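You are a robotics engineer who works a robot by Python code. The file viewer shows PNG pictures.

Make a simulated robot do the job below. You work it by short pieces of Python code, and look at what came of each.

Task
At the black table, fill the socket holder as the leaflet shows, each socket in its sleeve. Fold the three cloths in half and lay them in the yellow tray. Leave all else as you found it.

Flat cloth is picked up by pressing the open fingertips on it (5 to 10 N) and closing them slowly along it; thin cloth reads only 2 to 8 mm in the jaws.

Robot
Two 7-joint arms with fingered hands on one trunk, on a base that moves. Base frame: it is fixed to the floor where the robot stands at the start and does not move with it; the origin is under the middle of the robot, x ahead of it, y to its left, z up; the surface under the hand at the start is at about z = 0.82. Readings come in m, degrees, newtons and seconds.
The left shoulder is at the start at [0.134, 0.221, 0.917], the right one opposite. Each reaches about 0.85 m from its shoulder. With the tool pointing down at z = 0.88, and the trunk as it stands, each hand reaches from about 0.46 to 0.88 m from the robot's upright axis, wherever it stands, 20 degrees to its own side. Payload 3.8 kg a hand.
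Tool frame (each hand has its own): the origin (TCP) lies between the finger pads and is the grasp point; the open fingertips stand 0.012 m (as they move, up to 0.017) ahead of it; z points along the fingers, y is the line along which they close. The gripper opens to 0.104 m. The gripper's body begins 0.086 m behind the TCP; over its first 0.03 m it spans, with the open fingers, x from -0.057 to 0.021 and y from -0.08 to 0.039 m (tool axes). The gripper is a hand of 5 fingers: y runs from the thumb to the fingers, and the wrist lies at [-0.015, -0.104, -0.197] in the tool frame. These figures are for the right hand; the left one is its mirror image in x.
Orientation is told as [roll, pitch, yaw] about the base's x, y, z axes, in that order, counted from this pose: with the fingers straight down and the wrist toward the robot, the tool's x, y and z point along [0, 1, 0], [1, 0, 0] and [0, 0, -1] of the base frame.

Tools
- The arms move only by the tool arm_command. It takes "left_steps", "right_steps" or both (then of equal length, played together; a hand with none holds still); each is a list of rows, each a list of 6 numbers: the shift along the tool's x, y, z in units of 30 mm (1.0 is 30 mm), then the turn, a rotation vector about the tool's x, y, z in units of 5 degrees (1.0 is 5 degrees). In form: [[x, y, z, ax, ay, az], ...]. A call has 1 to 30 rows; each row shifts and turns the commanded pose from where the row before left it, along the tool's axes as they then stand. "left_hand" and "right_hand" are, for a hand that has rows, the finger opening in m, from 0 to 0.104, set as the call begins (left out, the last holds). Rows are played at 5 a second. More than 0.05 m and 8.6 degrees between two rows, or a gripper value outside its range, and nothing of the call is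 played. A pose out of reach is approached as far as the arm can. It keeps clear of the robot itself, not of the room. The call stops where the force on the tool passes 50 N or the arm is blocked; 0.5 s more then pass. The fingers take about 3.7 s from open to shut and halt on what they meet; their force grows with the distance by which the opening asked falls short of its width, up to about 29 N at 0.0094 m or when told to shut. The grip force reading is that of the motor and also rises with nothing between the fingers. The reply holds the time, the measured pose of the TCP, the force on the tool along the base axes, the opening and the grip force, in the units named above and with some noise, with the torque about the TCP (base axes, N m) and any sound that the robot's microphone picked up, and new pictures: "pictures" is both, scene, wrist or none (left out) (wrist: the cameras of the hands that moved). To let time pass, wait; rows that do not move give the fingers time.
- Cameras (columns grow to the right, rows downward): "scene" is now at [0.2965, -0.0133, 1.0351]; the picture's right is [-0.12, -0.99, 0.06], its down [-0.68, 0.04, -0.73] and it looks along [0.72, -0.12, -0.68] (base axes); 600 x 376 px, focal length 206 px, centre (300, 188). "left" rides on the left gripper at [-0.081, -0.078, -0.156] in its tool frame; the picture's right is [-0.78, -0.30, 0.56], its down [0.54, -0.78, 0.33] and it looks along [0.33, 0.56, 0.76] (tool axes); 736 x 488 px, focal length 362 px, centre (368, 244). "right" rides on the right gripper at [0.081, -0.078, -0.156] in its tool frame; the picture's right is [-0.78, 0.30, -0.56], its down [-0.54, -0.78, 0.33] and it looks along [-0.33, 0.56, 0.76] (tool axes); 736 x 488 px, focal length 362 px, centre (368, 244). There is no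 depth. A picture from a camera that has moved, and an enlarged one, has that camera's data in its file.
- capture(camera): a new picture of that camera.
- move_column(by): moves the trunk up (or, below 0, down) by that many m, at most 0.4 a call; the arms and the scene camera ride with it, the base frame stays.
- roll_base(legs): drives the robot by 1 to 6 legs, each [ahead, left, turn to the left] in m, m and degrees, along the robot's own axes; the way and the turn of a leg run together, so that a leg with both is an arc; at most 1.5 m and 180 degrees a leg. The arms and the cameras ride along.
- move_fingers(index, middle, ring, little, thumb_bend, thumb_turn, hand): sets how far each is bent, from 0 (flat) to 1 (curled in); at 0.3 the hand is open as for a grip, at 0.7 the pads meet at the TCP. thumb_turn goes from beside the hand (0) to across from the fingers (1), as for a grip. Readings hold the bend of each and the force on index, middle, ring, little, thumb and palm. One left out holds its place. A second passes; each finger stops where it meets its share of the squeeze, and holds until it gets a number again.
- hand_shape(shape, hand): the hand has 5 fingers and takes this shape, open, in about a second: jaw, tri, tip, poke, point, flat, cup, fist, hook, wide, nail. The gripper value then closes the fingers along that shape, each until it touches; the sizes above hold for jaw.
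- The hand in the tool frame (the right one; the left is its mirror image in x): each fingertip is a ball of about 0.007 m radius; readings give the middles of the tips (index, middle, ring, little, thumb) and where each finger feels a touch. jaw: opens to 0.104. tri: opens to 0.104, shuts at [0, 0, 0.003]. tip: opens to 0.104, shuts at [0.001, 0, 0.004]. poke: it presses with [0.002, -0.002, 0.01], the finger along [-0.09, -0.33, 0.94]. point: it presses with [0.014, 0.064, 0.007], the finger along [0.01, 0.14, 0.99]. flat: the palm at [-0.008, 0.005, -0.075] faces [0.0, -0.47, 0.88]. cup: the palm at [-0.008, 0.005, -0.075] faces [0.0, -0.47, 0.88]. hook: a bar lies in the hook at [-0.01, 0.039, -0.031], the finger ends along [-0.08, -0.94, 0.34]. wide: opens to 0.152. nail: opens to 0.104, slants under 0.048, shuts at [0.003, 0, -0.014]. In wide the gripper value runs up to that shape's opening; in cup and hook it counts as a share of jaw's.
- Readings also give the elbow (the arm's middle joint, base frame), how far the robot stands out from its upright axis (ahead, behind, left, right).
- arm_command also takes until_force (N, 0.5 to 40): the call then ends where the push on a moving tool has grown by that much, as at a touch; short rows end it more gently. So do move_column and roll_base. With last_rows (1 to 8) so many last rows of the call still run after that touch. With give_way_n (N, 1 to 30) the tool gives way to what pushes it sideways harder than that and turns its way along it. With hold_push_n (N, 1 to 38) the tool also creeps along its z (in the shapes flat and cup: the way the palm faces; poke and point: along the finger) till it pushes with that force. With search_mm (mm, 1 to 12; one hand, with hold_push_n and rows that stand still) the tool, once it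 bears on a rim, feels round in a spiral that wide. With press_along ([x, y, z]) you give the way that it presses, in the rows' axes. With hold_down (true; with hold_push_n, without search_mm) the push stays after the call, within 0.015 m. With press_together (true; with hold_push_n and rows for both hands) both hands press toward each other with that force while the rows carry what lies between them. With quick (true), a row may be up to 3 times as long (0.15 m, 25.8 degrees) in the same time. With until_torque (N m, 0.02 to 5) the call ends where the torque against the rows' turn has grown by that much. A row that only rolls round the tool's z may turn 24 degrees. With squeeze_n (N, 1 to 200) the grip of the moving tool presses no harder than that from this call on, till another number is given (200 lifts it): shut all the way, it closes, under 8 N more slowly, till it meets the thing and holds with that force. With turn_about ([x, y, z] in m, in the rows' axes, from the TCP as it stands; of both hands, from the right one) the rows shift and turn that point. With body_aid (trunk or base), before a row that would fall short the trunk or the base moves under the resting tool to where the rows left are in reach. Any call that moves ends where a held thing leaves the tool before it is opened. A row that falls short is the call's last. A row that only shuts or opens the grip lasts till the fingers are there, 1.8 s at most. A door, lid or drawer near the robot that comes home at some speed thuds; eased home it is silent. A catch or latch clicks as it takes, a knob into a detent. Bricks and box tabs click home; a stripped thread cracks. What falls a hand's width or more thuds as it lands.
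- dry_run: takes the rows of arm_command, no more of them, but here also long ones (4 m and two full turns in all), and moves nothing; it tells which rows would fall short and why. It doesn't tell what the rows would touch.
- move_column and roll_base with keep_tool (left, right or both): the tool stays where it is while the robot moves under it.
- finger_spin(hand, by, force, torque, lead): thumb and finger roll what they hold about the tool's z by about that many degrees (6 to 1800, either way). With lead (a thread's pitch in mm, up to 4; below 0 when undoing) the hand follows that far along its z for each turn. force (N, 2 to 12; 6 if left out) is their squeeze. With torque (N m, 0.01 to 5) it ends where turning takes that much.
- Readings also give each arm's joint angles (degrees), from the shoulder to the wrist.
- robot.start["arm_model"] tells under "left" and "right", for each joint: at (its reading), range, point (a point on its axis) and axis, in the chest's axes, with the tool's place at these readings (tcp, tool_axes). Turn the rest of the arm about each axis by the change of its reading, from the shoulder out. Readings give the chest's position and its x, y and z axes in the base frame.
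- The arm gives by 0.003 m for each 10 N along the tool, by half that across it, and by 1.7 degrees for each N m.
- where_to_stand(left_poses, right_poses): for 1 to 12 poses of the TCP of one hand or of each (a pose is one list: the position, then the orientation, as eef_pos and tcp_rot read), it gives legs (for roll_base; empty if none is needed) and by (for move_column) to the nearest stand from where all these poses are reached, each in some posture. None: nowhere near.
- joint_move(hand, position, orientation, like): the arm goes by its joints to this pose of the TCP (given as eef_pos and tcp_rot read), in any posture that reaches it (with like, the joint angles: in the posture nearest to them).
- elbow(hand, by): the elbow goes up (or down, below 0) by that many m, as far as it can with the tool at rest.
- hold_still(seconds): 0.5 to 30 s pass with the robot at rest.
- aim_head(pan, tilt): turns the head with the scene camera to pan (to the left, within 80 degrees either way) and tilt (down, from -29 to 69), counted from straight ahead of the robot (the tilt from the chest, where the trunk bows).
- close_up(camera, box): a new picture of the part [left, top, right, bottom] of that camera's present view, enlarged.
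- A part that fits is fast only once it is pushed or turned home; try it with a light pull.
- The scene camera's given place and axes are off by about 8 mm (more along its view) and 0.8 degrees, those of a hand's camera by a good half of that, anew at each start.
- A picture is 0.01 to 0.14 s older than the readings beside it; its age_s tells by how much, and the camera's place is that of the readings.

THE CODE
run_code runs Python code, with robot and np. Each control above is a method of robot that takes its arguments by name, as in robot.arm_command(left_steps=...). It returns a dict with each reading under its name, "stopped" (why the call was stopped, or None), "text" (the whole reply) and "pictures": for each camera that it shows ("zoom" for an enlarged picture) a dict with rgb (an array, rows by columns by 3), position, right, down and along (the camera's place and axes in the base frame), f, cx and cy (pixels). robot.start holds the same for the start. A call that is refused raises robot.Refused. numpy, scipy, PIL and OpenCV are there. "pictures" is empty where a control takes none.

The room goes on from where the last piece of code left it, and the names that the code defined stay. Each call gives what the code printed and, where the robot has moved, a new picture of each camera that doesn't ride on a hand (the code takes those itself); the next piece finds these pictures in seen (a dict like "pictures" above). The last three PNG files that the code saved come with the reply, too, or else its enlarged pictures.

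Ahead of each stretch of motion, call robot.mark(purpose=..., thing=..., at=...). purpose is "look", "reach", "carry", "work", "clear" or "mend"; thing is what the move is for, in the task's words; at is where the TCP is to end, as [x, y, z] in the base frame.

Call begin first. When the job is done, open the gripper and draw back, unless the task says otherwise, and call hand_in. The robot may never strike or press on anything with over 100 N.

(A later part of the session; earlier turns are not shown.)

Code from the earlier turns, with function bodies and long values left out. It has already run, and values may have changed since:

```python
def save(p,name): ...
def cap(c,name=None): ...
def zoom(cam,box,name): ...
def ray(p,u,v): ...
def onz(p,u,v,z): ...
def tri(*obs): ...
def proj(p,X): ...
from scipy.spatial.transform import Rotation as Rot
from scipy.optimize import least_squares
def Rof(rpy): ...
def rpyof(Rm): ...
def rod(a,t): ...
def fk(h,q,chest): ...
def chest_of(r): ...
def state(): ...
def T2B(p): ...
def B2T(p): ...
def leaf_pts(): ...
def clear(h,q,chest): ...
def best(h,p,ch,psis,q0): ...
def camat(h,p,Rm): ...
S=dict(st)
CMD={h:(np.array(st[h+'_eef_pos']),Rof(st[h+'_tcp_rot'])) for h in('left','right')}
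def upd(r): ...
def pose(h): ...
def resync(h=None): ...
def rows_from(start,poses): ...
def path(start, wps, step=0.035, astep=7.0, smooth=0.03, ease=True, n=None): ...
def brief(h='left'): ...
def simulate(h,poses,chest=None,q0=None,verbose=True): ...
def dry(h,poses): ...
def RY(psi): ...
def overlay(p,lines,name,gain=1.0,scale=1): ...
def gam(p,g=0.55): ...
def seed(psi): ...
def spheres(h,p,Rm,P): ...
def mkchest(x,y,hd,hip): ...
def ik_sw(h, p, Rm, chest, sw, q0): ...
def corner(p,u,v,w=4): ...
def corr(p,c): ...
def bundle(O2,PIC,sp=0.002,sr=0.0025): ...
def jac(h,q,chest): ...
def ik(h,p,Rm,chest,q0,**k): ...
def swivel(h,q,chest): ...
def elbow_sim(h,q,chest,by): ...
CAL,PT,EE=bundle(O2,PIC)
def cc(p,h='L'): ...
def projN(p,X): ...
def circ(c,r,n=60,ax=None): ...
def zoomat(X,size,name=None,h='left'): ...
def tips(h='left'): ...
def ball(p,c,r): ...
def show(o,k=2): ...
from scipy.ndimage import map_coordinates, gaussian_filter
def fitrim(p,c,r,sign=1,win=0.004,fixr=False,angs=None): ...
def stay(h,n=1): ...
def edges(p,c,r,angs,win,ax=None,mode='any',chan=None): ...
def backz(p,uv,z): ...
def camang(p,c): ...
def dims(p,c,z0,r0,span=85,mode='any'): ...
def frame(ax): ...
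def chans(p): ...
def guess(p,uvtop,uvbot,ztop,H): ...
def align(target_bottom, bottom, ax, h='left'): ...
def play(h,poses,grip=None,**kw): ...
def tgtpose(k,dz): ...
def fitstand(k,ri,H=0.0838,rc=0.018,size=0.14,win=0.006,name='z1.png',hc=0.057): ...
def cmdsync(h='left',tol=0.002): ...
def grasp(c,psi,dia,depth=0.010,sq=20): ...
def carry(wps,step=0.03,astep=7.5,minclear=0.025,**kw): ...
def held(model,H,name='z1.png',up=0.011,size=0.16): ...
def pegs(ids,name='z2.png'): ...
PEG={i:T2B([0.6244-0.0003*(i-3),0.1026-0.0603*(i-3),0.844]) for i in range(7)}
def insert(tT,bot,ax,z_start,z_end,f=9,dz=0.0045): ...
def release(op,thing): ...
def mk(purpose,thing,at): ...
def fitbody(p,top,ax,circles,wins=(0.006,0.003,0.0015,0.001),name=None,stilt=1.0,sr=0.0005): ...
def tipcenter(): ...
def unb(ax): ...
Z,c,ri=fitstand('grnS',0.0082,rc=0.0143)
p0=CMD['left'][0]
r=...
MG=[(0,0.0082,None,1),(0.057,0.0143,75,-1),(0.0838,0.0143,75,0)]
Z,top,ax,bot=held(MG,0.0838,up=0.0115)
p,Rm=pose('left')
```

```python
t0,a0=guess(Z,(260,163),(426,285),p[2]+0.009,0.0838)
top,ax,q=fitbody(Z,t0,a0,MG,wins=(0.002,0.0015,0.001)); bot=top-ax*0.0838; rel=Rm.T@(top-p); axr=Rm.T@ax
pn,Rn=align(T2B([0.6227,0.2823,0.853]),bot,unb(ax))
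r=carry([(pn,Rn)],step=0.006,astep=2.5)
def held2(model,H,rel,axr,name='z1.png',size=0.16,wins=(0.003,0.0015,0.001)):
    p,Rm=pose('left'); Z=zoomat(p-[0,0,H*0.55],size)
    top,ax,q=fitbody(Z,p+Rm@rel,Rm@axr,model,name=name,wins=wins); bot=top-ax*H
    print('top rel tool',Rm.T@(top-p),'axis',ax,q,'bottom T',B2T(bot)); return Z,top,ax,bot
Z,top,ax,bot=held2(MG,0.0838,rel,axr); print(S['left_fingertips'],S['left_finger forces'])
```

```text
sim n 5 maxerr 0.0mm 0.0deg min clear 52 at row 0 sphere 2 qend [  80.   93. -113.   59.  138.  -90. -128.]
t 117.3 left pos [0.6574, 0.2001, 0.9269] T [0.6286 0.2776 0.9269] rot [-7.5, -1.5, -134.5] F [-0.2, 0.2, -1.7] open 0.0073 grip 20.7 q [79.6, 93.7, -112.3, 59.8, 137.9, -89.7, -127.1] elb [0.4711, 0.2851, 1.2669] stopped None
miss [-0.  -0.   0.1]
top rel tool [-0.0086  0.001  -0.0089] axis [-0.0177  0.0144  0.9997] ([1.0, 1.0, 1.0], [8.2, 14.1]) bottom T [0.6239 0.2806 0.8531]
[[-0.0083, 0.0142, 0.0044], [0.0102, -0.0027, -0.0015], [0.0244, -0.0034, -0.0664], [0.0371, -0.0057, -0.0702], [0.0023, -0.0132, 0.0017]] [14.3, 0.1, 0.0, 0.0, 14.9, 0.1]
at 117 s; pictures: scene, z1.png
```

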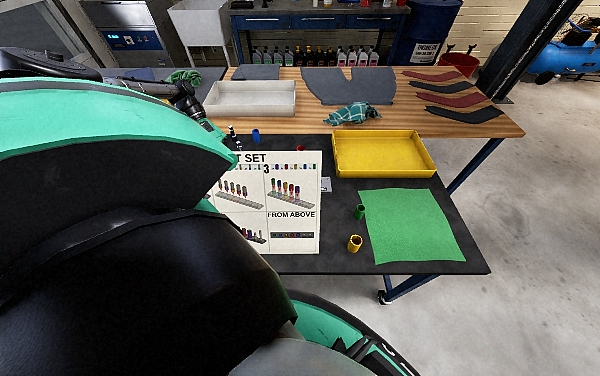

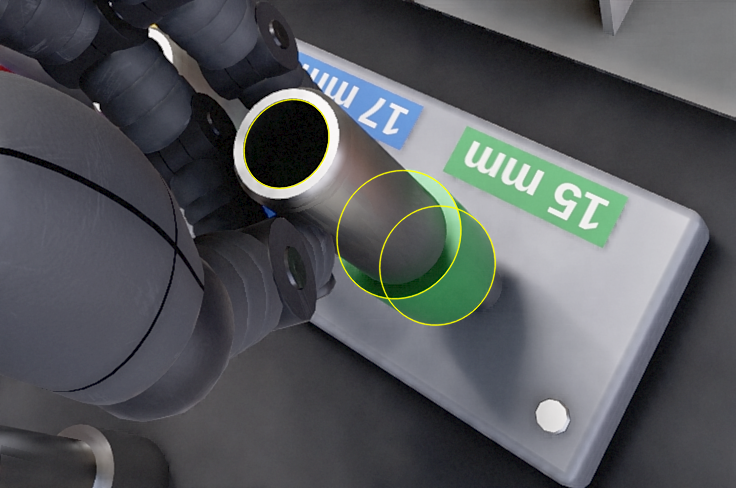

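```python
Zp=zoomat(PEG[0]-[0,0,0.014],0.05)
overlay(gam(Zp,0.8),[(circ(T2B([0.6227,0.2823,0.830]),0.006),(255,0,0)),(circ(bot,0.0141),(255,255,0))],'z1.png')
```

```text
at 117 s; pictures: z1.png
```

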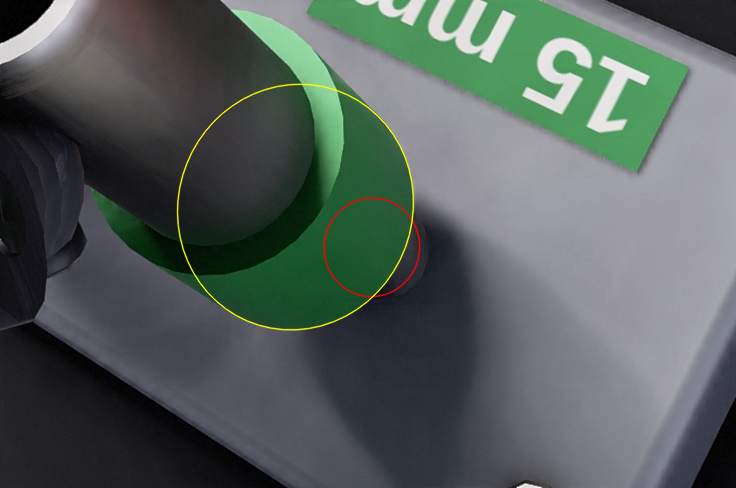

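```python
p,Rm=pose('left'); rel=Rm.T@(top-p); axr=Rm.T@ax
r=insert((0.6226,0.2830),bot,np.array([0,0,1.]),0.849,0.822,f=7)
Z,top,ax,bot=held2(MG,0.0838,rel,axr)
```

```text
t 118.6 left pos [0.6564, 0.2022, 0.9079] T [0.6274 0.2796 0.9079] rot [-7.6, -1.5, -134.5] F [0.4, 0.0, 0.1] open 0.0 grip 0.0 q [77.1, 91.3, -114.8, 57.3, 141.4, -87.6, -130.2] elb [0.4779, 0.2759, 1.2631] stopped stopped in row 5 (left hand): the held thing left the tool; the commanded pose is now the measured one
bottom z 0.8340592901468695
top rel tool [-0.0095 -0.0002 -0.0088] axis [-0.0008  0.0642  0.9979] ([0.73, 0.64, 0.67], [10.4, 12.8]) bottom T [0.6218 0.2797 0.8342]
at 119 s; pictures: scene, z1.png
```

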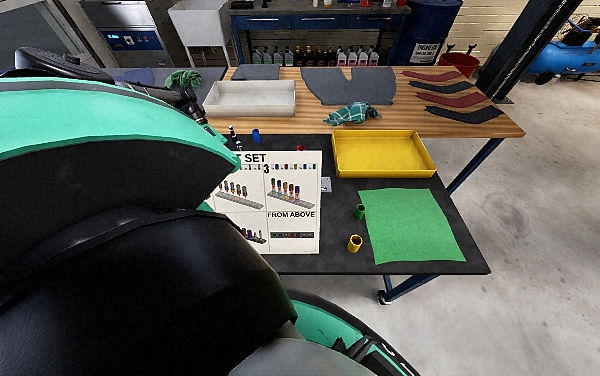

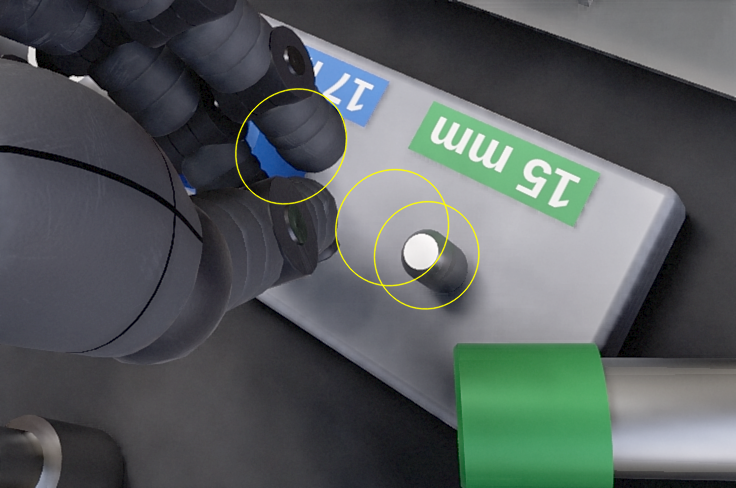

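```python
print(r['text'][-400:]); r=upd(robot.hold_still(seconds=1.0)); print(r['text'][-300:]); resync(); LF=cap('left','l.png')
```

```text
vel left (down, up): [-0.352, 0.105]
robot x, y, heading: [0.0526, -0.0173, -51.7]
stands out: [0.55, 0.36, 0.78, 0.48]
chest position: [0.0408, 0.001, 1.281]
chest axes: [[0.6218, -0.7826, -0.0307], [0.783, 0.6221, -0.0003], [0.0193, -0.0238, 0.9995]]
head pan, tilt: [44.9, 50.1]
stops so far: 1
stopped in row 5 (left hand): the held thing left the tool; the commanded pose is now the measured one
travel left (down, up): [-0.352, 0.105]
robot x, y, heading: [0.0526, -0.0173, -51.7]
stands out: [0.55, 0.36, 0.78, 0.48]
chest position: [0.0405, 0.001, 1.281]
chest axes: [[0.6218, -0.7826, -0.0305], [0.783, 0.6221, -0.0001], [0.0191, -0.0238, 0.9995]]
head pan, tilt: [44.9, 50.0]
stops so far: 1
at 121 s; pictures: scene, l.png
```

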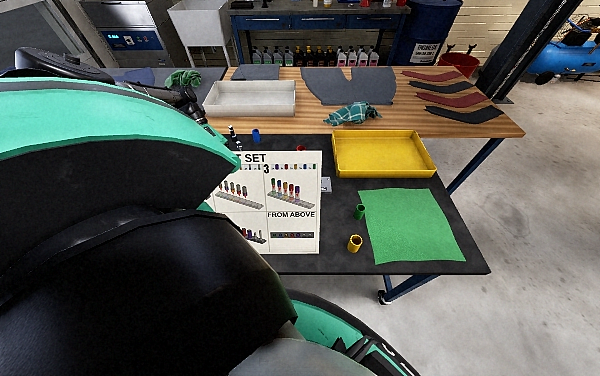

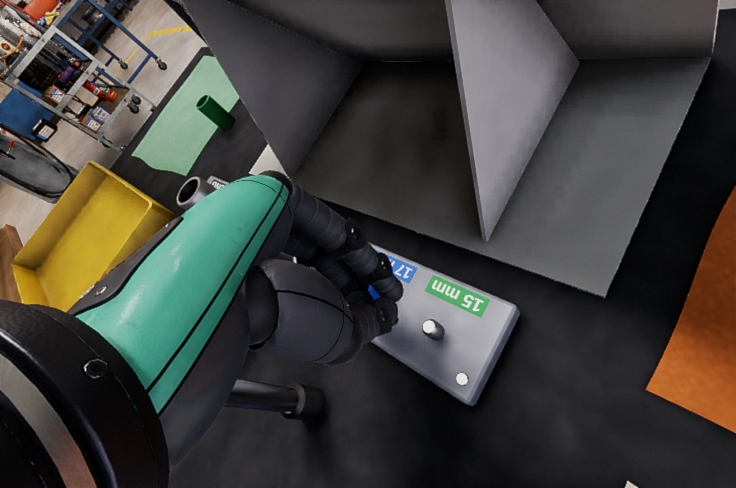

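```python
mk('mend','green socket',T2B([0.70,0.36,1.12])); p0,Rc=CMD['left']
r=carry([(p0+[0,0,0.10],RY(-120)),(T2B([0.70,0.36,1.12]),RY(-15))],grip=0.05,pictures='wrist'); LF=cc(r['pictures']['left']); save(LF,'l.png')
```

```text
sim n 19 maxerr 0.0mm 0.0deg min clear 61 at row 0 sphere 2 qend [ 60. 134. -78.  95. 120. -41. -14.]
t 125.2 left pos [0.7386, 0.2732, 1.1202] T [0.7004 0.36   1.1202] rot [0.0, 0.1, -22.0] F [0.4, 0.0, 0.4] open 0.0497 grip 0.1 q [59.3, 133.5, -77.7, 94.3, 120.3, -40.6, -14.7] elb [0.3269, 0.3681, 1.382] stopped None
miss [ 0.4 -0.1  0.2]
at 125 s; pictures: scene, l.png
```

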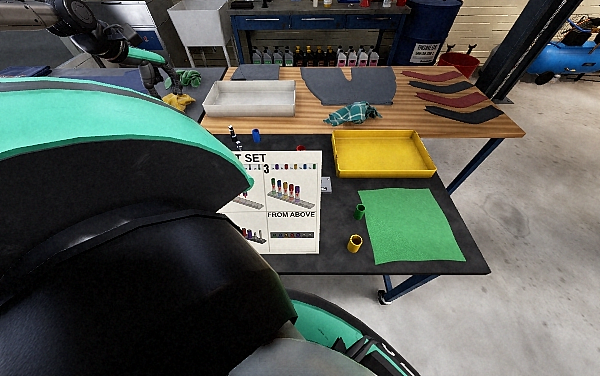

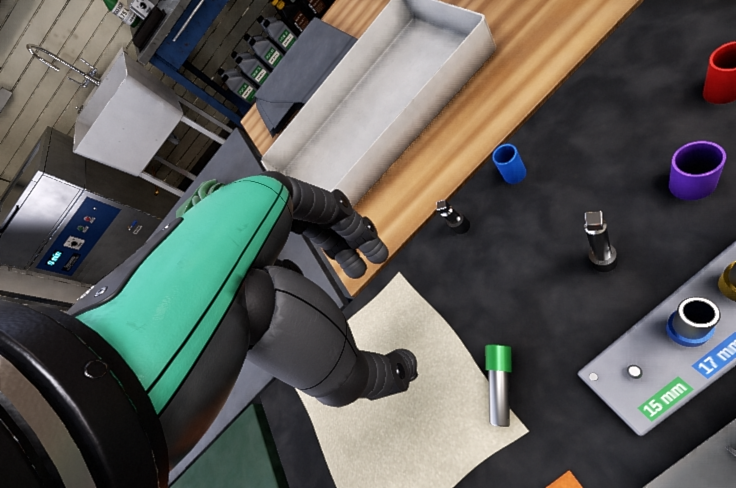

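```python
b0=onz(LF,498,350,0.829); t0=onz(LF,499,423,0.829); print(B2T(b0),B2T(t0),np.linalg.norm(t0-b0))
ZF=zoomat((b0+t0)/2,0.17,'z1.png')
print('white corners',B2T(onz(LF,399,272,0.817)),B2T(onz(LF,528,432,0.817)),'orange',B2T(onz(LF,571,471,0.817)))
```

```text
[0.7224 0.3713 0.829 ] [0.6654 0.4247 0.829 ] 0.07811536366658592
white corners [0.9068 0.4073 0.817 ] [0.6431 0.4083 0.817 ] orange [0.5956 0.3993 0.817 ]
at 125 s; pictures: z1.png
```

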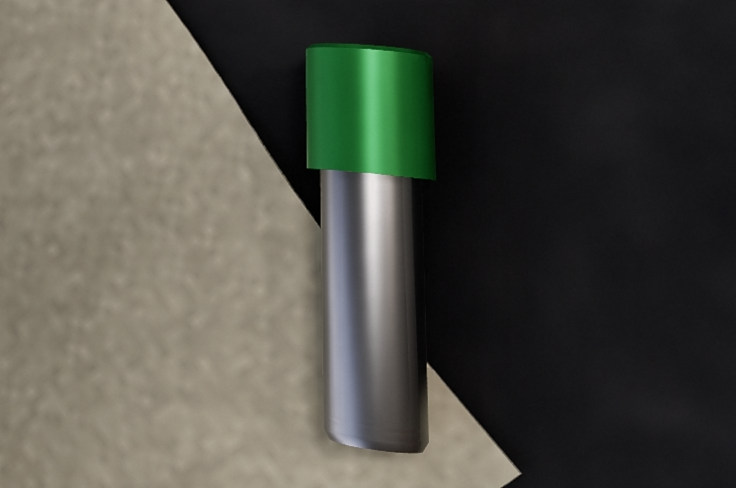

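```python
def leanR(psi,beta):
    # beta>0: the hand leans to its index/camera side
    return RY(psi)@rod([0,1,0],np.radians(beta))
Rg=leanR(-133,28); print('z tool T',B2T(Rg[:,2]),'-x T',B2T(-Rg[:,0]))
Rp=leanR(-35,-62); print('z tool T',B2T(Rp[:,2]),'-x T',B2T(-Rp[:,0]))
G=T2B([0.690,0.402,0.830]); Pp=T2B([0.6226,0.283,0.88])
def shifted(dv):
    c=chest_of(S); return (c[0]+T2B([0,dv,0]),c[1])
for dv in(0.17,0.23):
    ch=shifted(dv); st0=(CMD['left'][0]+T2B([0,dv,0]),CMD['left'][1]); print('dv',dv)
    q=np.array(S['left_joint angles'])
    for wps in ([(G+[0,0,0.07],Rg)],[(G,Rg)],[(G+[0,0,0.09],Rg),(T2B([0.66,0.36,0.97]),leanR(-80,-20)),(Pp+[0,0,0.04],Rp)],[(Pp,Rp)]):
        ps=path(st0,wps); o=simulate('left',ps,chest=ch,q0=q); q=o[-1][4]; st0=ps[-1]
        for x in o[::5]: print('   e%.0f c%.0f/%d sw%.0f'%(x[0]*1000,x[2]*1000,x[3],swivel('left',x[4],ch)),np.round(x[4]).astype(int).tolist())
```

```text
z tool T [ 0.3433 -0.3202 -0.8829] -x T [-0.6457  0.6022 -0.4695]
z tool T [-0.5064 -0.7233 -0.4695] -x T [-0.2693 -0.3846  0.8829]
dv 0.17
sim n 19 maxerr 0.1mm 0.0deg min clear 114 at row 18 sphere 2 qend [ 111.   97. -146.   60.  155.  -73. -160.]
   e0 c200/11 sw23 [62, 133, -79, 95, 121, -40, -19]
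   e0 c146/11 sw10 [85, 128, -95, 91, 128, -46, -63]
   e0 c151/11 sw6 [101, 121, -112, 81, 135, -59, -104]
   e0 c127/2 sw14 [114, 109, -133, 67, 142, -71, -141]
sim n 4 maxerr 42.2mm 0.5deg min clear 87 at row 3 sphere 2 qend [ 102.   96. -146.   65.  163.  -65. -166.]
   e2 c112/2 sw39 [104, 94, -146, 59, 163, -71, -165]
sim n 23 maxerr 35.2mm 0.4deg min clear 47 at row 22 sphere 4 qend [ 119.  116. -146.   82.  163.  -58.  -42.]
   e30 c94/2 sw40 [102, 96, -146, 63, 163, -67, -166]
   e0 c114/2 sw21 [103, 101, -128, 67, 145, -73, -131]
   e0 c113/11 sw18 [99, 100, -120, 70, 141, -74, -91]
   e0 c103/11 sw26 [97, 97, -127, 67, 158, -71, -69]
   e27 c60/4 sw18 [118, 111, -146, 78, 163, -61, -48]
sim n 3 maxerr 68.2mm 0.8deg min clear 35 at row 2 sphere 4 qend [ 118.  118. -146.   83.  163.  -57.  -44.]
   e46 c42/4 sw15 [119, 116, -146, 82, 163, -58, -43]
dv 0.23
sim n 19 maxerr 0.0mm 0.0deg min clear 114 at row 18 sphere 2 qend [ 114.   96. -146.   69.  152.  -65. -153.]
   e0 c233/11 sw23 [61, 133, -79, 95, 121, -40, -18]
   e0 c180/11 sw11 [83, 128, -95, 94, 127, -44, -60]
   e0 c163/2 sw7 [100, 120, -111, 87, 135, -54, -100]
   e0 c131/2 sw15 [111, 107, -132, 75, 143, -64, -136]
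sim n 4 maxerr 37.2mm 0.5deg min clear 93 at row 3 sphere 2 qend [ 102.   93. -146.   71.  163.  -59. -162.]
   e0 c114/2 sw34 [108, 93, -146, 67, 160, -64, -158]
sim n 23 maxerr 47.3mm 0.6deg min clear 45 at row 22 sphere 4 qend [ 119.  114. -146.   90.  163.  -49.  -39.]
   e24 c99/2 sw38 [103, 93, -146, 69, 163, -60, -161]
   e0 c114/2 sw19 [106, 99, -129, 74, 143, -67, -124]
   e0 c113/11 sw16 [104, 97, -124, 76, 140, -67, -84]
   e0 c103/11 sw24 [100, 94, -129, 73, 156, -64, -63]
   e36 c59/4 sw16 [118, 109, -146, 86, 163, -52, -44]
sim n 3 maxerr 80.1mm 1.0deg min clear 39 at row 2 sphere 4 qend [ 117.  115. -146.   91.  163.  -49.  -41.]
   e58 c42/4 sw14 [118, 114, -146, 90, 163, -49, -40]
at 125 s; pictures: none, as the robot has not moved
```

```python
def runsim(seq,ch,q,st0,k=6):
    for wps in seq:
        ps=path(st0,wps); o=simulate('left',ps,chest=ch,q0=q,verbose=False); q=o[-1][4]; st0=ps[-1]
        j=int(np.argmin([x[2] for x in o])); Q=np.array([x[4] for x in o])
        print('   n%d maxe%.0f minc%.0f/%d sw%.0f'%(len(o),max(x[0] for x in o)*1000,o[j][2]*1000,o[j][3],swivel('left',q,ch)),np.round(q).astype(int).tolist(),'q3min %.0f q5max %.0f |q6|min %.0f q7 %.0f..%.0f'%(Q[:,2].min(),Q[:,4].max(),abs(Q[:,5]).min(),Q[:,6].min(),Q[:,6].max()))
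    return q
for dv in(0.2,0.26):
  for by in(-0.12,-0.2):
    ch=shifted(dv); st0=(CMD['left'][0]+T2B([0,dv,0]),CMD['left'][1]); print('dv',dv,'by',by)
    q=elbow_sim('left',np.array(S['left_joint angles']),ch,by); print(np.round(q))
    runsim(([(G+[0,0,0.07],Rg)],[(G,Rg)],[(G+[0,0,0.09],Rg),(T2B([0.66,0.36,0.97]),leanR(-80,-20)),(Pp+[0,0,0.04],Rp)],[(Pp,Rp)]),ch,q,st0)
```

```text
dv 0.2 by -0.12
[ 99. 130. -86.  94.  90. -63.  -7.]
   n19 maxe0 minc114/2 sw-26 [161, 124, -146, 65, 102, -90, -140] q3min -146 q5max 122 |q6|min 59 q7 -140..-11
   n4 maxe15 minc101/2 sw-37 [169, 133, -146, 59, 90, -92, -147] q3min -146 q5max 98 |q6|min 92 q7 -147..-141
   n23 maxe9 minc62/4 sw-44 [164, 146, -141, 76, 106, -79, -19] q3min -146 q5max 106 |q6|min 79 q7 -145..-19
   n3 maxe0 minc60/4 sw-44 [167, 146, -144, 67, 106, -79, -26] q3min -144 q5max 106 |q6|min 79 q7 -26..-21
dv 0.2 by -0.2
[128. 129. -93.  94.  74. -80.  -9.]
   n19 maxe0 minc114/2 sw-26 [161, 124, -146, 65, 102, -90, -140] q3min -146 q5max 105 |q6|min 73 q7 -140..-13
   n4 maxe15 minc101/2 sw-37 [169, 133, -146, 59, 90, -92, -147] q3min -146 q5max 98 |q6|min 92 q7 -147..-141
   n23 maxe9 minc62/4 sw-44 [164, 146, -141, 76, 106, -79, -19] q3min -146 q5max 106 |q6|min 79 q7 -145..-19
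   n3 maxe0 minc60/4 sw-44 [167, 146, -144, 67, 106, -79, -26] q3min -144 q5max 106 |q6|min 79 q7 -26..-21
dv 0.26 by -0.12
[ 99. 130. -86.  94.  90. -63.  -7.]
   n19 maxe0 minc114/2 sw27 [113, 94, -146, 72, 153, -62, -151] q3min -146 q5max 153 |q6|min 57 q7 -151..-10
   n4 maxe37 minc94/2 sw37 [103, 91, -146, 73, 163, -55, -160] q3min -146 q5max 163 |q6|min 55 q7 -160..-156
   n23 maxe55 minc45/4 sw13 [119, 112, -146, 94, 163, -45, -37] q3min -146 q5max 163 |q6|min 45 q7 -159..-37
   n3 maxe88 minc41/4 sw14 [117, 114, -146, 94, 163, -45, -39] q3min -146 q5max 163 |q6|min 45 q7 -39..-38
dv 0.26 by -0.2
[128. 129. -93.  94.  74. -80.  -9.]
   n19 maxe5 minc111/2 sw-39 [169, 132, -146, 73, 91, -92, -131] q3min -146 q5max 105 |q6|min 72 q7 -131..-12
   n4 maxe28 minc97/2 sw-42 [169, 139, -146, 70, 86, -90, -138] q3min -146 q5max 90 |q6|min 90 q7 -138..-133
   n23 maxe26 minc66/4 sw-45 [166, 146, -146, 81, 105, -73, -14] q3min -146 q5max 105 |q6|min 73 q7 -137..-14
   n3 maxe38 minc69/4 sw-46 [169, 146, -146, 73, 105, -76, -20] q3min -146 q5max 105 |q6|min 74 q7 -20..-16
at 125 s; pictures: none, as the robot has not moved
```

```python
def moved(ub,vb,rel):
    x,y,hd=S['robot x, y, heading']; b=T2B([ub,vb,0]); dR=rod([0,0,1],np.radians(rel-6.9-hd)); o=np.array([x,y,0])
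    T=lambda p:b+dR@(np.array(p)-o); c=chest_of(S)
    return (T(c[0]),dR@c[1]),(T(CMD['left'][0]),dR@CMD['left'][1])
def seqfor(beta,psip):
    Rg=leanR(-133,beta);Rp=leanR(psip,beta-90)
    return ([(G+[0,0,0.07],Rg)],[(G,Rg)],[(G+[0,0,0.09],Rg),(T2B([0.66,0.36,0.97]),leanR((psip-133)/2,beta-45)),(Pp+[0,0,0.04],Rp)],[(Pp,Rp)])
for vb,rel in[(0.33,-45),(0.42,-45),(0.33,-28),(0.42,-28)]:
    ub=0.299-(0.175*np.cos(np.radians(rel))-0.17*np.sin(np.radians(rel))); ch,st0=moved(ub,vb,rel)
    for by in(0,-0.15):
        print('vb',vb,'rel',rel,'ub %.3f'%ub,'by',by); q=elbow_sim('left',np.array(S['left_joint angles']),ch,by)
        runsim(seqfor(30,-40),ch,q,st0)
```

```text
vb 0.33 rel -45 ub 0.055 by 0
   n19 maxe0 minc113/2 sw29 [106, 87, -141, 78, 158, -51, -149] q3min -141 q5max 158 |q6|min 38 q7 -149..-18
   n4 maxe0 minc111/2 sw32 [48, 79, -89, 67, 163, -50, -157] q3min -140 q5max 163 |q6|min 50 q7 -157..-153
   n23 maxe0 minc66/4 sw9 [-2, 72, -25, 80, 163, -41, -39] q3min -89 q5max 163 |q6|min 41 q7 -155..-39
   n3 maxe0 minc64/4 sw5 [3, 65, -29, 73, 159, -44, -41] q3min -29 q5max 161 |q6|min 42 q7 -41..-39
vb 0.33 rel -45 ub 0.055 by -0.15
   n19 maxe0 minc114/2 sw30 [111, 87, -146, 78, 159, -51, -149] q3min -146 q5max 159 |q6|min 51 q7 -149..-10
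   n4 maxe45 minc95/2 sw34 [105, 88, -146, 81, 163, -46, -155] q3min -146 q5max 163 |q6|min 46 q7 -155..-152
   n23 maxe32 minc66/4 sw9 [-2, 72, -25, 80, 163, -41, -39] q3min -146 q5max 163 |q6|min 41 q7 -154..-39
   n3 maxe0 minc64/4 sw5 [3, 65, -29, 73, 159, -44, -41] q3min -29 q5max 161 |q6|min 42 q7 -41..-39
vb 0.42 rel -45 ub 0.055 by 0
   n19 maxe0 minc114/2 sw28 [93, 78, -127, 79, 159, -43, -142] q3min -128 q5max 159 |q6|min 35 q7 -142..-17
   n4 maxe0 minc111/2 sw30 [65, 71, -105, 68, 163, -43, -151] q3min -127 q5max 163 |q6|min 42 q7 -151..-145
   n23 maxe0 minc66/4 sw5 [29, 67, -55, 78, 163, -33, -35] q3min -111 q5max 163 |q6|min 33 q7 -148..-35
   n3 maxe0 minc64/4 sw3 [27, 61, -54, 71, 163, -35, -40] q3min -54 q5max 163 |q6|min 34 q7 -40..-37
vb 0.42 rel -45 ub 0.055 by -0.15
   n19 maxe0 minc114/2 sw31 [99, 76, -135, 79, 163, -42, -144] q3min -146 q5max 163 |q6|min 40 q7 -144..-10
   n4 maxe0 minc111/2 sw30 [65, 71, -105, 68, 163, -43, -151] q3min -129 q5max 163 |q6|min 42 q7 -151..-145
   n23 maxe0 minc66/4 sw5 [29, 67, -55, 78, 163, -33, -35] q3min -111 q5max 163 |q6|min 33 q7 -148..-35
   n3 maxe0 minc64/4 sw3 [27, 61, -54, 71, 163, -35, -40] q3min -54 q5max 163 |q6|min 34 q7 -40..-37
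vb 0.33 rel -28 ub 0.065 by 0
   n21 maxe0 minc114/2 sw26 [84, 61, -117, 66, 157, -54, -146] q3min -120 q5max 157 |q6|min 36 q7 -146..-17
   n4 maxe0 minc111/2 sw30 [72, 53, -112, 53, 163, -55, -154] q3min -116 q5max 163 |q6|min 54 q7 -154..-147
   n23 maxe0 minc65/4 sw6 [53, 56, -80, 68, 163, -43, -36] q3min -130 q5max 163 |q6|min 43 q7 -152..-36
   n3 maxe0 minc64/4 sw5 [48, 51, -77, 59, 163, -46, -41] q3min -79 q5max 163 |q6|min 44 q7 -41..-38
vb 0.33 rel -28 ub 0.065 by -0.15
   n21 maxe0 minc114/2 sw31 [89, 59, -125, 66, 163, -53, -148] q3min -146 q5max 163 |q6|min 42 q7 -148..-9
   n4 maxe0 minc111/2 sw30 [72, 53, -112, 53, 163, -55, -154] q3min -122 q5max 163 |q6|min 53 q7 -154..-149
   n23 maxe0 minc65/4 sw6 [53, 56, -80, 68, 163, -43, -36] q3min -130 q5max 163 |q6|min 43 q7 -152..-36
   n3 maxe0 minc64/4 sw5 [48, 51, -77, 59, 163, -46, -41] q3min -79 q5max 163 |q6|min 44 q7 -41..-38
vb 0.42 rel -28 ub 0.065 by 0
   n21 maxe0 minc113/2 sw17 [78, 52, -105, 64, 148, -50, -134] q3min -110 q5max 148 |q6|min 31 q7 -134..-17
   n4 maxe0 minc111/2 sw19 [68, 44, -102, 51, 152, -51, -144] q3min -105 q5max 152 |q6|min 50 q7 -144..-136
   n23 maxe0 minc65/4 sw3 [59, 45, -85, 63, 163, -37, -33] q3min -120 q5max 163 |q6|min 37 q7 -142..-33
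   n3 maxe0 minc64/4 sw1 [54, 39, -82, 53, 163, -41, -38] q3min -84 q5max 163 |q6|min 38 q7 -38..-35
vb 0.42 rel -28 ub 0.065 by -0.15
   n21 maxe0 minc114/2 sw29 [88, 49, -123, 64, 163, -47, -142] q3min -146 q5max 163 |q6|min 32 q7 -142..-9
   n4 maxe0 minc111/2 sw27 [73, 43, -113, 51, 163, -49, -148] q3min -121 q5max 163 |q6|min 47 q7 -148..-143
   n23 maxe0 minc65/4 sw3 [59, 45, -85, 63, 163, -37, -33] q3min -133 q5max 163 |q6|min 37 q7 -146..-33
   n3 maxe0 minc64/4 sw1 [54, 39, -82, 53, 163, -41, -38] q3min -84 q5max 163 |q6|min 38 q7 -38..-35
at 125 s; pictures: none, as the robot has not moved
```

```python
for vb,rel,ub in[(0.33,-28,0.062),(0.33,-20,0.073)]:
  ch,st0=moved(ub,vb,rel); print('stand',vb,rel,'hand at',B2T(st0[0]))
  for psip in(-30,-45):
    sq=seqfor(30,psip); q=runsim(sq[:1],ch,np.array(S['left_joint angles']),st0)
    q=elbow_sim('left',q,ch,-0.08); print('  elbow',np.round(q)); runsim(sq[1:],ch,q,(sq[0][0][0],sq[0][0][1]))
```

```text
stand 0.33 -28 hand at [0.5733 0.8718 1.1202]
   n21 maxe0 minc114/2 sw26 [84, 60, -117, 65, 158, -55, -146] q3min -119 q5max 158 |q6|min 36 q7 -146..-17
  elbow [  45.   58.  -53.   65.  119.  -66. -131.]
   n4 maxe0 minc111/2 sw-10 [43, 50, -54, 52, 120, -65, -140] q3min -54 q5max 120 |q6|min 65 q7 -140..-132
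   n24 maxe0 minc58/4 sw-7 [32, 58, -53, 78, 144, -33, -23] q3min -62 q5max 144 |q6|min 33 q7 -138..-23
   n3 maxe0 minc56/4 sw-9 [30, 52, -52, 70, 145, -35, -29] q3min -53 q5max 145 |q6|min 34 q7 -29..-25
   n21 maxe0 minc114/2 sw26 [84, 60, -117, 65, 158, -55, -146] q3min -119 q5max 158 |q6|min 36 q7 -146..-17
  elbow [  45.   58.  -53.   65.  119.  -66. -131.]
   n4 maxe0 minc111/2 sw-10 [43, 50, -54, 52, 120, -65, -140] q3min -54 q5max 120 |q6|min 65 q7 -140..-132
   n22 maxe0 minc70/4 sw-12 [41, 49, -55, 61, 140, -56, -28] q3min -62 q5max 140 |q6|min 56 q7 -138..-28
   n3 maxe0 minc68/4 sw-14 [41, 43, -54, 51, 140, -58, -34] q3min -55 q5max 140 |q6|min 56 q7 -34..-30
stand 0.33 -20 hand at [0.504  0.9377 1.1202]
   n22 maxe0 minc114/2 sw21 [80, 49, -110, 58, 153, -58, -143] q3min -114 q5max 153 |q6|min 35 q7 -143..-17
  elbow [  51.   46.  -54.   58.  111.  -71. -130.]
   n4 maxe0 minc111/2 sw-20 [50, 37, -54, 43, 112, -70, -141] q3min -54 q5max 112 |q6|min 70 q7 -141..-132
   n24 maxe0 minc58/4 sw-18 [37, 46, -53, 73, 130, -38, -15] q3min -62 q5max 130 |q6|min 38 q7 -138..-15
   n3 maxe0 minc56/4 sw-21 [35, 41, -51, 65, 132, -40, -22] q3min -52 q5max 132 |q6|min 39 q7 -22..-18
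   n22 maxe0 minc114/2 sw21 [80, 49, -110, 58, 153, -58, -143] q3min -114 q5max 153 |q6|min 35 q7 -143..-17
  elbow [  51.   46.  -54.   58.  111.  -71. -130.]
   n4 maxe0 minc111/2 sw-20 [50, 37, -54, 43, 112, -70, -141] q3min -54 q5max 112 |q6|min 70 q7 -141..-132
   n22 maxe0 minc70/4 sw-23 [46, 36, -53, 53, 130, -60, -25] q3min -62 q5max 130 |q6|min 60 q7 -138..-25
   n3 maxe0 minc68/4 sw-25 [46, 30, -53, 42, 130, -63, -33] q3min -53 q5max 130 |q6|min 61 q7 -33..-28
at 125 s; pictures: none, as the robot has not moved
```

```python
def baseT(): x,y,hd=S['robot x, y, heading']; return B2T([x,y,0])[:2],hd+6.9
def leg_to(ub,vb):
    x,y,hd=S['robot x, y, heading']; d=rod([0,0,1],np.radians(hd)).T@(T2B([ub,vb,0])-[x,y,0]); return [float(d[0]),float(d[1]),0]
mk('mend','green socket',G)
lg=[leg_to(0.054,0.33),[0,0,17.0]]; print(lg)
r=upd(robot.roll_base(legs=lg,keep_tool='left')); resync(); print(r['stopped'],baseT(),r['text'][-300:]); brief()
LF2=cc(cap('left','l.png'))
```

```text
[[-0.24046795543471416, 0.24171350845828132, 0], [0, 0, 17.0]]
None (array([0.0599, 0.3318]), -27.200000000000003) nk travel left (down, up): [-0.352, 0.104]
robot x, y, heading: [0.0993, 0.3222, -34.1]
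stands out: [0.62, 0.37, 0.5, 0.48]
chest position: [0.0784, 0.3334, 1.2814]
chest axes: [[0.8263, -0.5624, -0.0305], [0.5627, 0.8267, 0.0], [0.0252, -0.0171, 0.9995]]
head pan, tilt: [44.9, 50.0]
stops so far: 1
t 135.1 left pos [0.7386, 0.2721, 1.1193] T [0.7006 0.3589 1.1193] rot [0.2, 0.3, -21.9] F [0.2, -0.1, 0.0] open 0.0497 grip 0.2 q [-34.5, 134.8, 23.0, 99.4, 89.6, -40.5, 58.8] elb [0.4711, 0.5751, 1.4371] stopped None
at 135 s; pictures: scene, l.png
```

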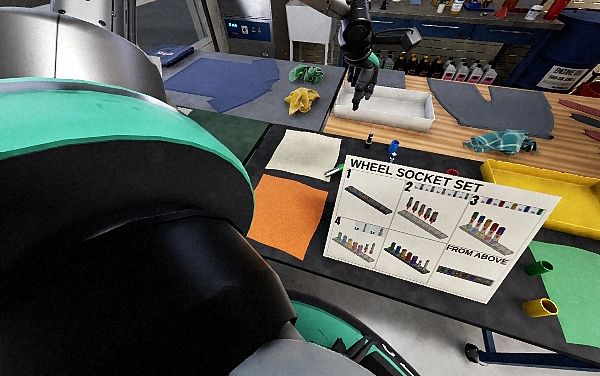

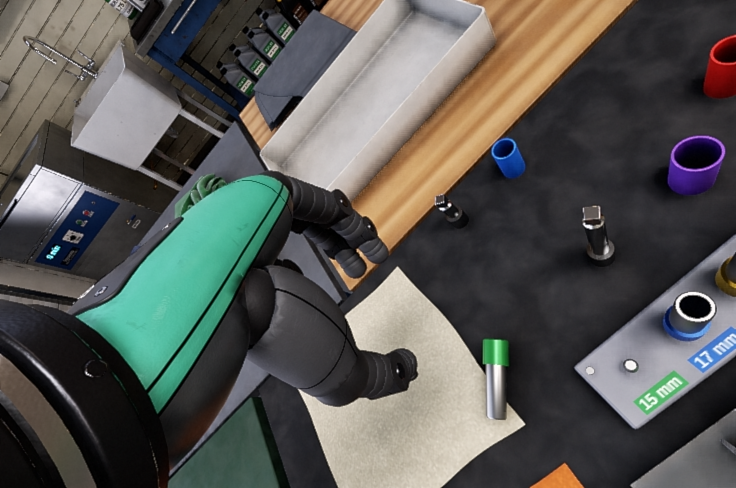

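```python
ch=chest_of(S); q0=np.array(S['left_joint angles']); print(swivel('left',q0,ch))
for by in(0,-0.1,-0.17,-0.24):
    q=elbow_sim('left',q0,ch,by); print('by',by,np.round(q),swivel('left',q,ch),clear('left',q,ch)); runsim(seqfor(30,-38),ch,q,CMD['left'])
```

```text
40.49218152523872
by 0 [-34. 135.  23.  99.  90. -40.  59.] 40.49218152523872 (np.float64(0.13936315868416108), np.int64(4))
   n19 maxe71 minc62/11 sw33 [-65, 114, 32, 85, 163, -48, -145] q3min 19 q5max 163 |q6|min 17 q7 -145..56
   n4 maxe120 minc80/3 sw35 [-65, 111, 29, 89, 163, -44, -148] q3min 29 q5max 163 |q6|min 44 q7 -148..-146
   n23 maxe159 minc13/4 sw16 [-65, 94, 41, 109, 163, -31, -25] q3min 29 q5max 163 |q6|min 31 q7 -148..-25
   n3 maxe186 minc16/4 sw16 [-65, 92, 38, 110, 163, -31, -29] q3min 38 q5max 163 |q6|min 31 q7 -29..-27
by -0.1 [-62. 117.  64.  99.  72. -61.  54.] 10.967301915695023 (np.float64(0.13936315150308465), np.int64(4))
   n19 maxe71 minc62/11 sw33 [-65, 114, 32, 85, 163, -48, -145] q3min 32 q5max 163 |q6|min 22 q7 -145..51
   n4 maxe120 minc80/3 sw35 [-65, 111, 29, 89, 163, -44, -148] q3min 29 q5max 163 |q6|min 44 q7 -148..-146
   n23 maxe159 minc13/4 sw16 [-65, 94, 41, 109, 163, -31, -25] q3min 29 q5max 163 |q6|min 31 q7 -148..-25
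   n3 maxe186 minc16/4 sw16 [-65, 92, 38, 110, 163, -31, -29] q3min 38 q5max 163 |q6|min 31 q7 -29..-27
by -0.17 [-66. 116.  68.  99.  70. -63.  54.] 8.79145541617235 (np.float64(0.13937087914300378), np.int64(4))
   n19 maxe71 minc62/11 sw33 [-65, 114, 32, 85, 163, -48, -145] q3min 32 q5max 163 |q6|min 22 q7 -145..51
   n4 maxe120 minc80/3 sw35 [-65, 111, 29, 89, 163, -44, -148] q3min 29 q5max 163 |q6|min 44 q7 -148..-146
   n23 maxe159 minc13/4 sw16 [-65, 94, 41, 109, 163, -31, -25] q3min 29 q5max 163 |q6|min 31 q7 -148..-25
   n3 maxe186 minc16/4 sw16 [-65, 92, 38, 110, 163, -31, -29] q3min 38 q5max 163 |q6|min 31 q7 -29..-27
by -0.24 [-66. 116.  68.  99.  70. -63.  54.] 8.79145541617235 (np.float64(0.13937087914300378), np.int64(4))
   n19 maxe71 minc62/11 sw33 [-65, 114, 32, 85, 163, -48, -145] q3min 32 q5max 163 |q6|min 22 q7 -145..51
   n4 maxe120 minc80/3 sw35 [-65, 111, 29, 89, 163, -44, -148] q3min 29 q5max 163 |q6|min 44 q7 -148..-146
   n23 maxe159 minc13/4 sw16 [-65, 94, 41, 109, 163, -31, -25] q3min 29 q5max 163 |q6|min 31 q7 -148..-25
   n3 maxe186 minc16/4 sw16 [-65, 92, 38, 110, 163, -31, -29] q3min 38 q5max 163 |q6|min 31 q7 -29..-27
at 135 s; pictures: none, as the robot has not moved
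```

```python
Rg=leanR(-133,30)
def jsim(h,q1,n=21):
    q0=np.array(S[h+'_joint angles']); ch=chest_of(S)
    for s in np.linspace(0,1,n):
        q=q0+(q1-q0)*s; p,Rm,P=fk(h,q,ch); C,Rr=spheres(h,p,Rm,P); print('  %.2f'%s,B2T(p),'c%.0f'%(clear(h,q,ch)[0]*1000),'low %.3f'%(C[:,2]-Rr).min(),'elb',B2T(P[3]))
pre=G+T2B([0.0,0.03,0.17])
for sw in(-5,):
    q1,e,P=ik_sw('left',pre,Rg,ch,sw,np.array([45,58,-53,65,119,-66,-131])); print(np.round(q1),e); jsim('left',q1,11)
    runsim(seqfor(30,-38),ch,q1,(pre,Rg))
```

```text
[  58.   68.  -61.   72.  126.  -72. -125.] 1.1213325486768612e-07
  0.00 [0.7    0.3586 1.1201] c139 low 1.125 elb [0.3978 0.6273 1.4368]
  0.10 [0.7252 0.4528 1.1432] c198 low 1.150 elb [0.3756 0.668  1.4334]
  0.20 [0.7296 0.5351 1.1494] c223 low 1.154 elb [0.3549 0.7037 1.4194]
  0.30 [0.7213 0.5982 1.1385] c244 low 1.140 elb [0.3383 0.7328 1.3965]
  0.40 [0.708  0.6378 1.1139] c260 low 1.113 elb [0.3274 0.7537 1.367 ]
  0.50 [0.6957 0.6521 1.0813] c271 low 1.079 elb [0.3236 0.7658 1.3338]
  0.60 [0.6878 0.6421 1.0472] c275 low 1.047 elb [0.3272 0.7685 1.3001]
  0.70 [0.6851 0.6105 1.018 ] c238 low 1.020 elb [0.338  0.7622 1.2692]
  0.80 [0.6865 0.5615 0.9985] c195 low 1.004 elb [0.3549 0.7473 1.244 ]
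  0.90 [0.6892 0.5001 0.9922] c152 low 0.998 elb [0.376  0.7253 1.2269]
  1.00 [0.69  0.432 1.   ] c114 low 1.004 elb [0.3992 0.6975 1.2196]
   n5 maxe0 minc114/2 sw-4 [52, 58, -64, 62, 125, -65, -133] q3min -64 q5max 126 |q6|min 65 q7 -133..-126
   n4 maxe0 minc111/2 sw-4 [49, 49, -64, 48, 126, -65, -143] q3min -64 q5max 126 |q6|min 64 q7 -143..-135
   n23 maxe0 minc64/4 sw-3 [44, 54, -65, 67, 151, -44, -30] q3min -73 q5max 151 |q6|min 44 q7 -140..-30
   n3 maxe0 minc62/4 sw-4 [42, 48, -64, 58, 152, -47, -35] q3min -65 q5max 152 |q6|min 45 q7 -35..-32
at 135 s; pictures: none, as the robot has not moved
```

```python
r=upd(robot.joint_move(hand='left',position=[float(x) for x in pre],orientation=[float(x) for x in rpyof(Rg)],like=[float(x) for x in q1])); resync(); brief(); print(r['text'][-200:])
LG=cc(cap('left','l.png')); ZG1=zoomat(G,0.16,'z1.png')
```

```text
t 138.9 left pos [0.737, 0.3449, 1.0005] T [0.6902 0.4309 1.0005] rot [30.2, 0.1, -140.0] F [0.4, 0.0, -0.1] open 0.0497 grip 0.1 q [55.1, 67.9, -56.8, 72.5, 123.6, -72.6, -124.3] elb [0.4789, 0.644, 1.2141] stopped None
5, 0.37, 0.56, 0.48]
chest position: [0.0784, 0.3335, 1.2814]
chest axes: [[0.8261, -0.5627, -0.0304], [0.563, 0.8265, -0.0001], [0.0252, -0.0171, 0.9995]]
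head pan, tilt: [44.9, 50.0]
stops so far: 1
at 139 s; pictures: scene, l.png, z1.png
```

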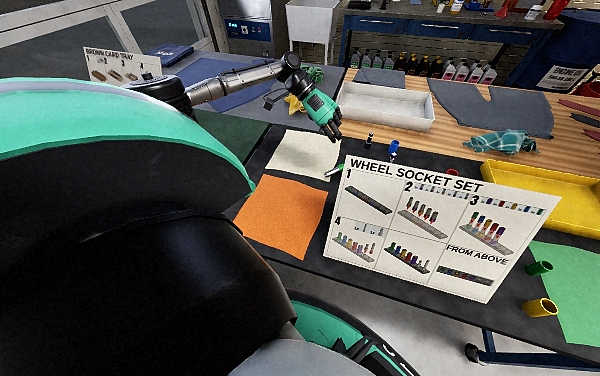

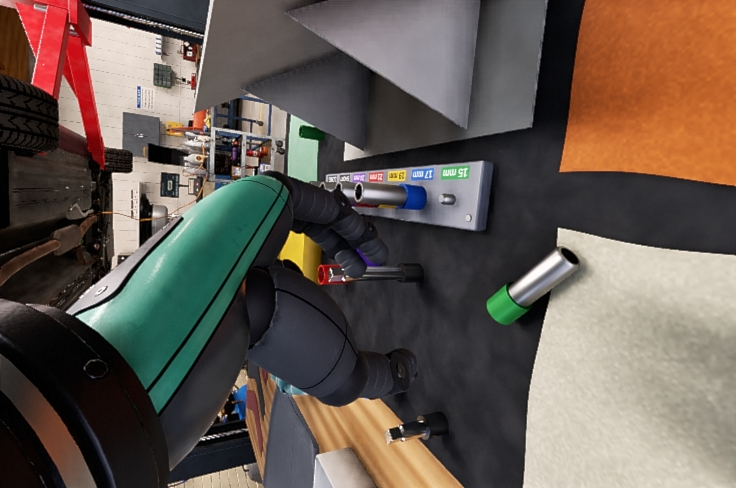

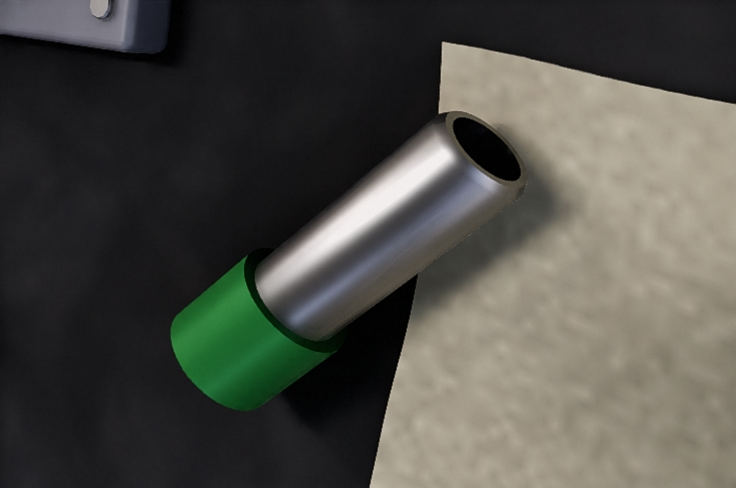

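```python
def perp(n):
    a=np.cross(n,[1,0,0] if abs(n[0])<0.8 else [0,1,0]); a/=np.linalg.norm(a); return a,np.cross(n,a)
def fitgen(p,top,ax,circles,wins=(0.002,0.0012,0.0008),name=None,prior=None):
    G_=chans(p); o=np.array(p['position']); T=np.array(top,float); n=np.array(ax)/np.linalg.norm(ax)
    for win in wins:
        data=[]; e1,e2=perp(n)
        for h,r,span,mode in circles:
            c=T-n*h; a=np.degrees(np.arctan2((o-c)@e2,(o-c)@e1))
            t=np.radians(np.arange(0,360,7.5) if span is None else a+np.linspace(*(span if isinstance(span,tuple) else (-span,span)),36))
            D=np.cos(t)[:,None]*e1+np.sin(t)[:,None]*e2
            u0=projN(p,c+D*r); tg=projN(p,c+(np.cos(t+.02)[:,None]*e1+np.sin(t+.02)[:,None]*e2)*r)-u0; nr=np.stack([tg[:,1],-tg[:,0]],1); nr/=np.linalg.norm(nr,axis=1)[:,None]
            nr*=np.sign(((u0-projN(p,c))*nr).sum(1))[:,None]; sc=p['f']/((c-o)@p['along']); dr=np.linspace(-win,win,61)*sc
            uv=u0[:,None,:]+nr[:,None,:]*dr[None,:,None]-0.5
            pr=np.stack([map_coordinates(g,[uv[...,1],uv[...,0]],order=1,mode='nearest') for g in G_],-1); gr=np.gradient(pr,axis=1)
            s=np.linalg.norm(gr,axis=-1) if mode==0 else mode*gr.sum(-1)
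            j=s.argmax(1); E=uv[np.arange(len(t)),j]+0.5; w=np.clip(s.max(1)/np.percentile(s.max(1),60),0,1); data.append((h,r,D,nr,E,w,sc))
        def f(y):
            Rr=Rot.from_rotvec(y[3]*e1+y[4]*e2).as_matrix(); e=[]
            for h,r,D,nr,E,w,sc in data: e.append(((projN(p,T+y[:3]+(D*r-n*h)@Rr.T)-E)*nr).sum(1)*w/sc/0.00015)
            if prior is not None: e.append(np.repeat(prior(T+y[:3],Rr@n)/4,16))
            return np.concatenate(e)
        s=least_squares(f,np.zeros(5),loss='cauchy',x_scale=[.001]*3+[.02]*2); y=s.x; T=T+y[:3]; n=Rot.from_rotvec(y[3]*e1+y[4]*e2).apply(n)
    k=0;q=[]
    for d in data: m=len(d[5]); q.append(round(float((abs(s.fun[k:k+m])<2).mean()),2)); k+=m
    if name:
        e1,e2=perp(n); t=np.linspace(0,6.29,60)[:,None]
        overlay(gam(p,0.7),[(T-n*h+r*(np.cos(t)*e1+np.sin(t)*e2),(255,255,0)) for h,r,_,_ in circles],name)
    return T,n,q
MG2=[(0,0.0082,None,1),(0.057,0.0142,75,1),(0.0838,0.0142,70,0)]
t0=onz(ZG1,486,149,0.828); b0=onz(ZG1,222,362,0.828); print(np.linalg.norm(t0-b0))
MG2=[(0,0.0082,None,1),(0.057,0.0142,75,0),(0.0838,0.0142,70,0)]
T1,n1,q=fitgen(ZG1,t0,t0-b0,MG2,name='z1.png'); print(B2T(T1),B2T(n1),q,B2T(T1-n1*0.0838))
```

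```text
0.08528597608735425
[0.6657 0.4212 0.8247] [-0.7302  0.6818 -0.0435] [1.0, 1.0, 0.97] [0.7269 0.3641 0.8284]
at 139 s; pictures: z1.png
```

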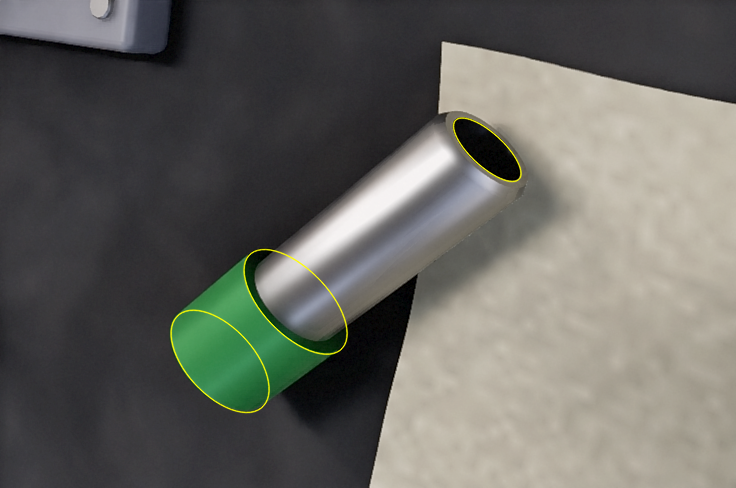

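```python
Rg=leanR(-133,27); gp=T1-n1*0.036
r=carry([(gp-Rg[:,2]*0.003+[0,0,0.04],Rg)],grip=0.042)
ZG2=zoomat(gp,0.15); T2,n2,q=fitgen(ZG2,T1,n1,MG2,wins=(0.003,0.0015,0.0008),name='z1.png'); print(B2T(T2),B2T(n2),q,B2T(T2-n2*0.0838))
print(B2T(tri((ZG1,*proj(ZG1,T1)),(ZG2,*proj(ZG2,T2)))[0]))
```

```text
sim n 6 maxerr 0.0mm 0.0deg min clear 112 at row 5 sphere 2 qend [  51.   52.  -61.   54.  121.  -68. -134.]
t 140.5 left pos [0.7329, 0.3121, 0.8683] T [0.6901 0.3979 0.8683] rot [26.6, -0.2, -139.8] F [0.4, -0.2, 0.1] open 0.0424 grip 0.0 q [50.8, 52.0, -61.2, 54.0, 120.7, -67.9, -133.3] elb [0.4889, 0.581, 1.161] stopped None
miss [-0.9  0.4 -0.7]
[0.6654 0.4202 0.8264] [-0.7258  0.687  -0.0357] [1.0, 0.94, 0.94] [0.7262 0.3626 0.8294]
[0.6647 0.4264 0.8331]
at 141 s; pictures: scene, z1.png
```

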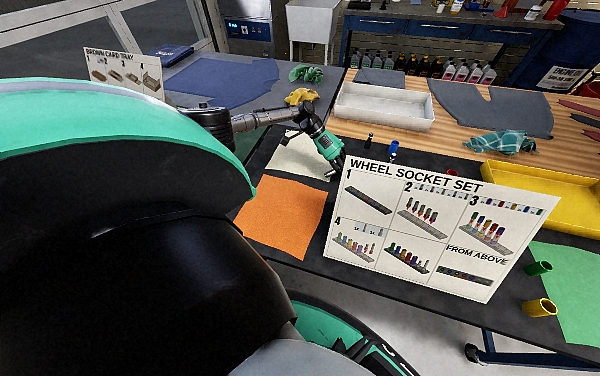

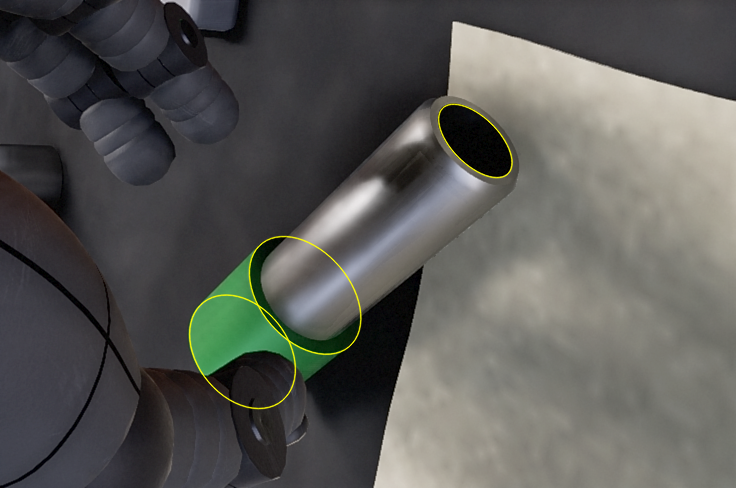

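```python
gp=T2-n2*0.036; g=gp-Rg[:,2]*0.003+[0,0,-0.0003]
r=play('left',path(CMD['left'],[(g,Rg)],step=0.006),until_force=3,grip=0.038); brief(); print([B2T(t) for t in tips()],S['left_finger forces'])
if not r['stopped']:
    r=play('left',stay('left',1),grip=0.0,squeeze_n=14); brief(); print(S['left_finger forces'],S['left_fingertips'])
ZG3=zoomat(gp,0.15); T3,n3,q=fitgen(ZG3,T2,n2,MG2,wins=(0.003,0.0015,0.0008),name='z1.png'); print(B2T(T3),B2T(n3),q)
```

```text
t 142.9 left pos [0.7336, 0.3109, 0.8338] T [0.6909 0.3968 0.8338] rot [27.3, -0.1, -139.9] F [0.1, -0.1, 1.3] open 0.0362 grip 0.0 q [49.0, 47.1, -60.1, 46.2, 120.4, -67.6, -138.9] elb [0.487, 0.561, 1.145] stopped stopped in row 8 (left hand): the force on the tool changed by as much as was asked; the commanded pose now lies on the row's line, as far along as the tool got
[array([0.6687, 0.3816, 0.8259]), array([0.6794, 0.3722, 0.8339]), array([0.6936, 0.4034, 0.8941]), array([0.6987, 0.3997, 0.9051]), array([0.71  , 0.4159, 0.8314])] [1.2, 0.0, 0.0, 0.0, 0.0, 0.0]
[0.6653 0.4201 0.8271] [-0.7214  0.692  -0.0265] [1.0, 0.75, 0.5]
at 143 s; pictures: scene, z1.png
```

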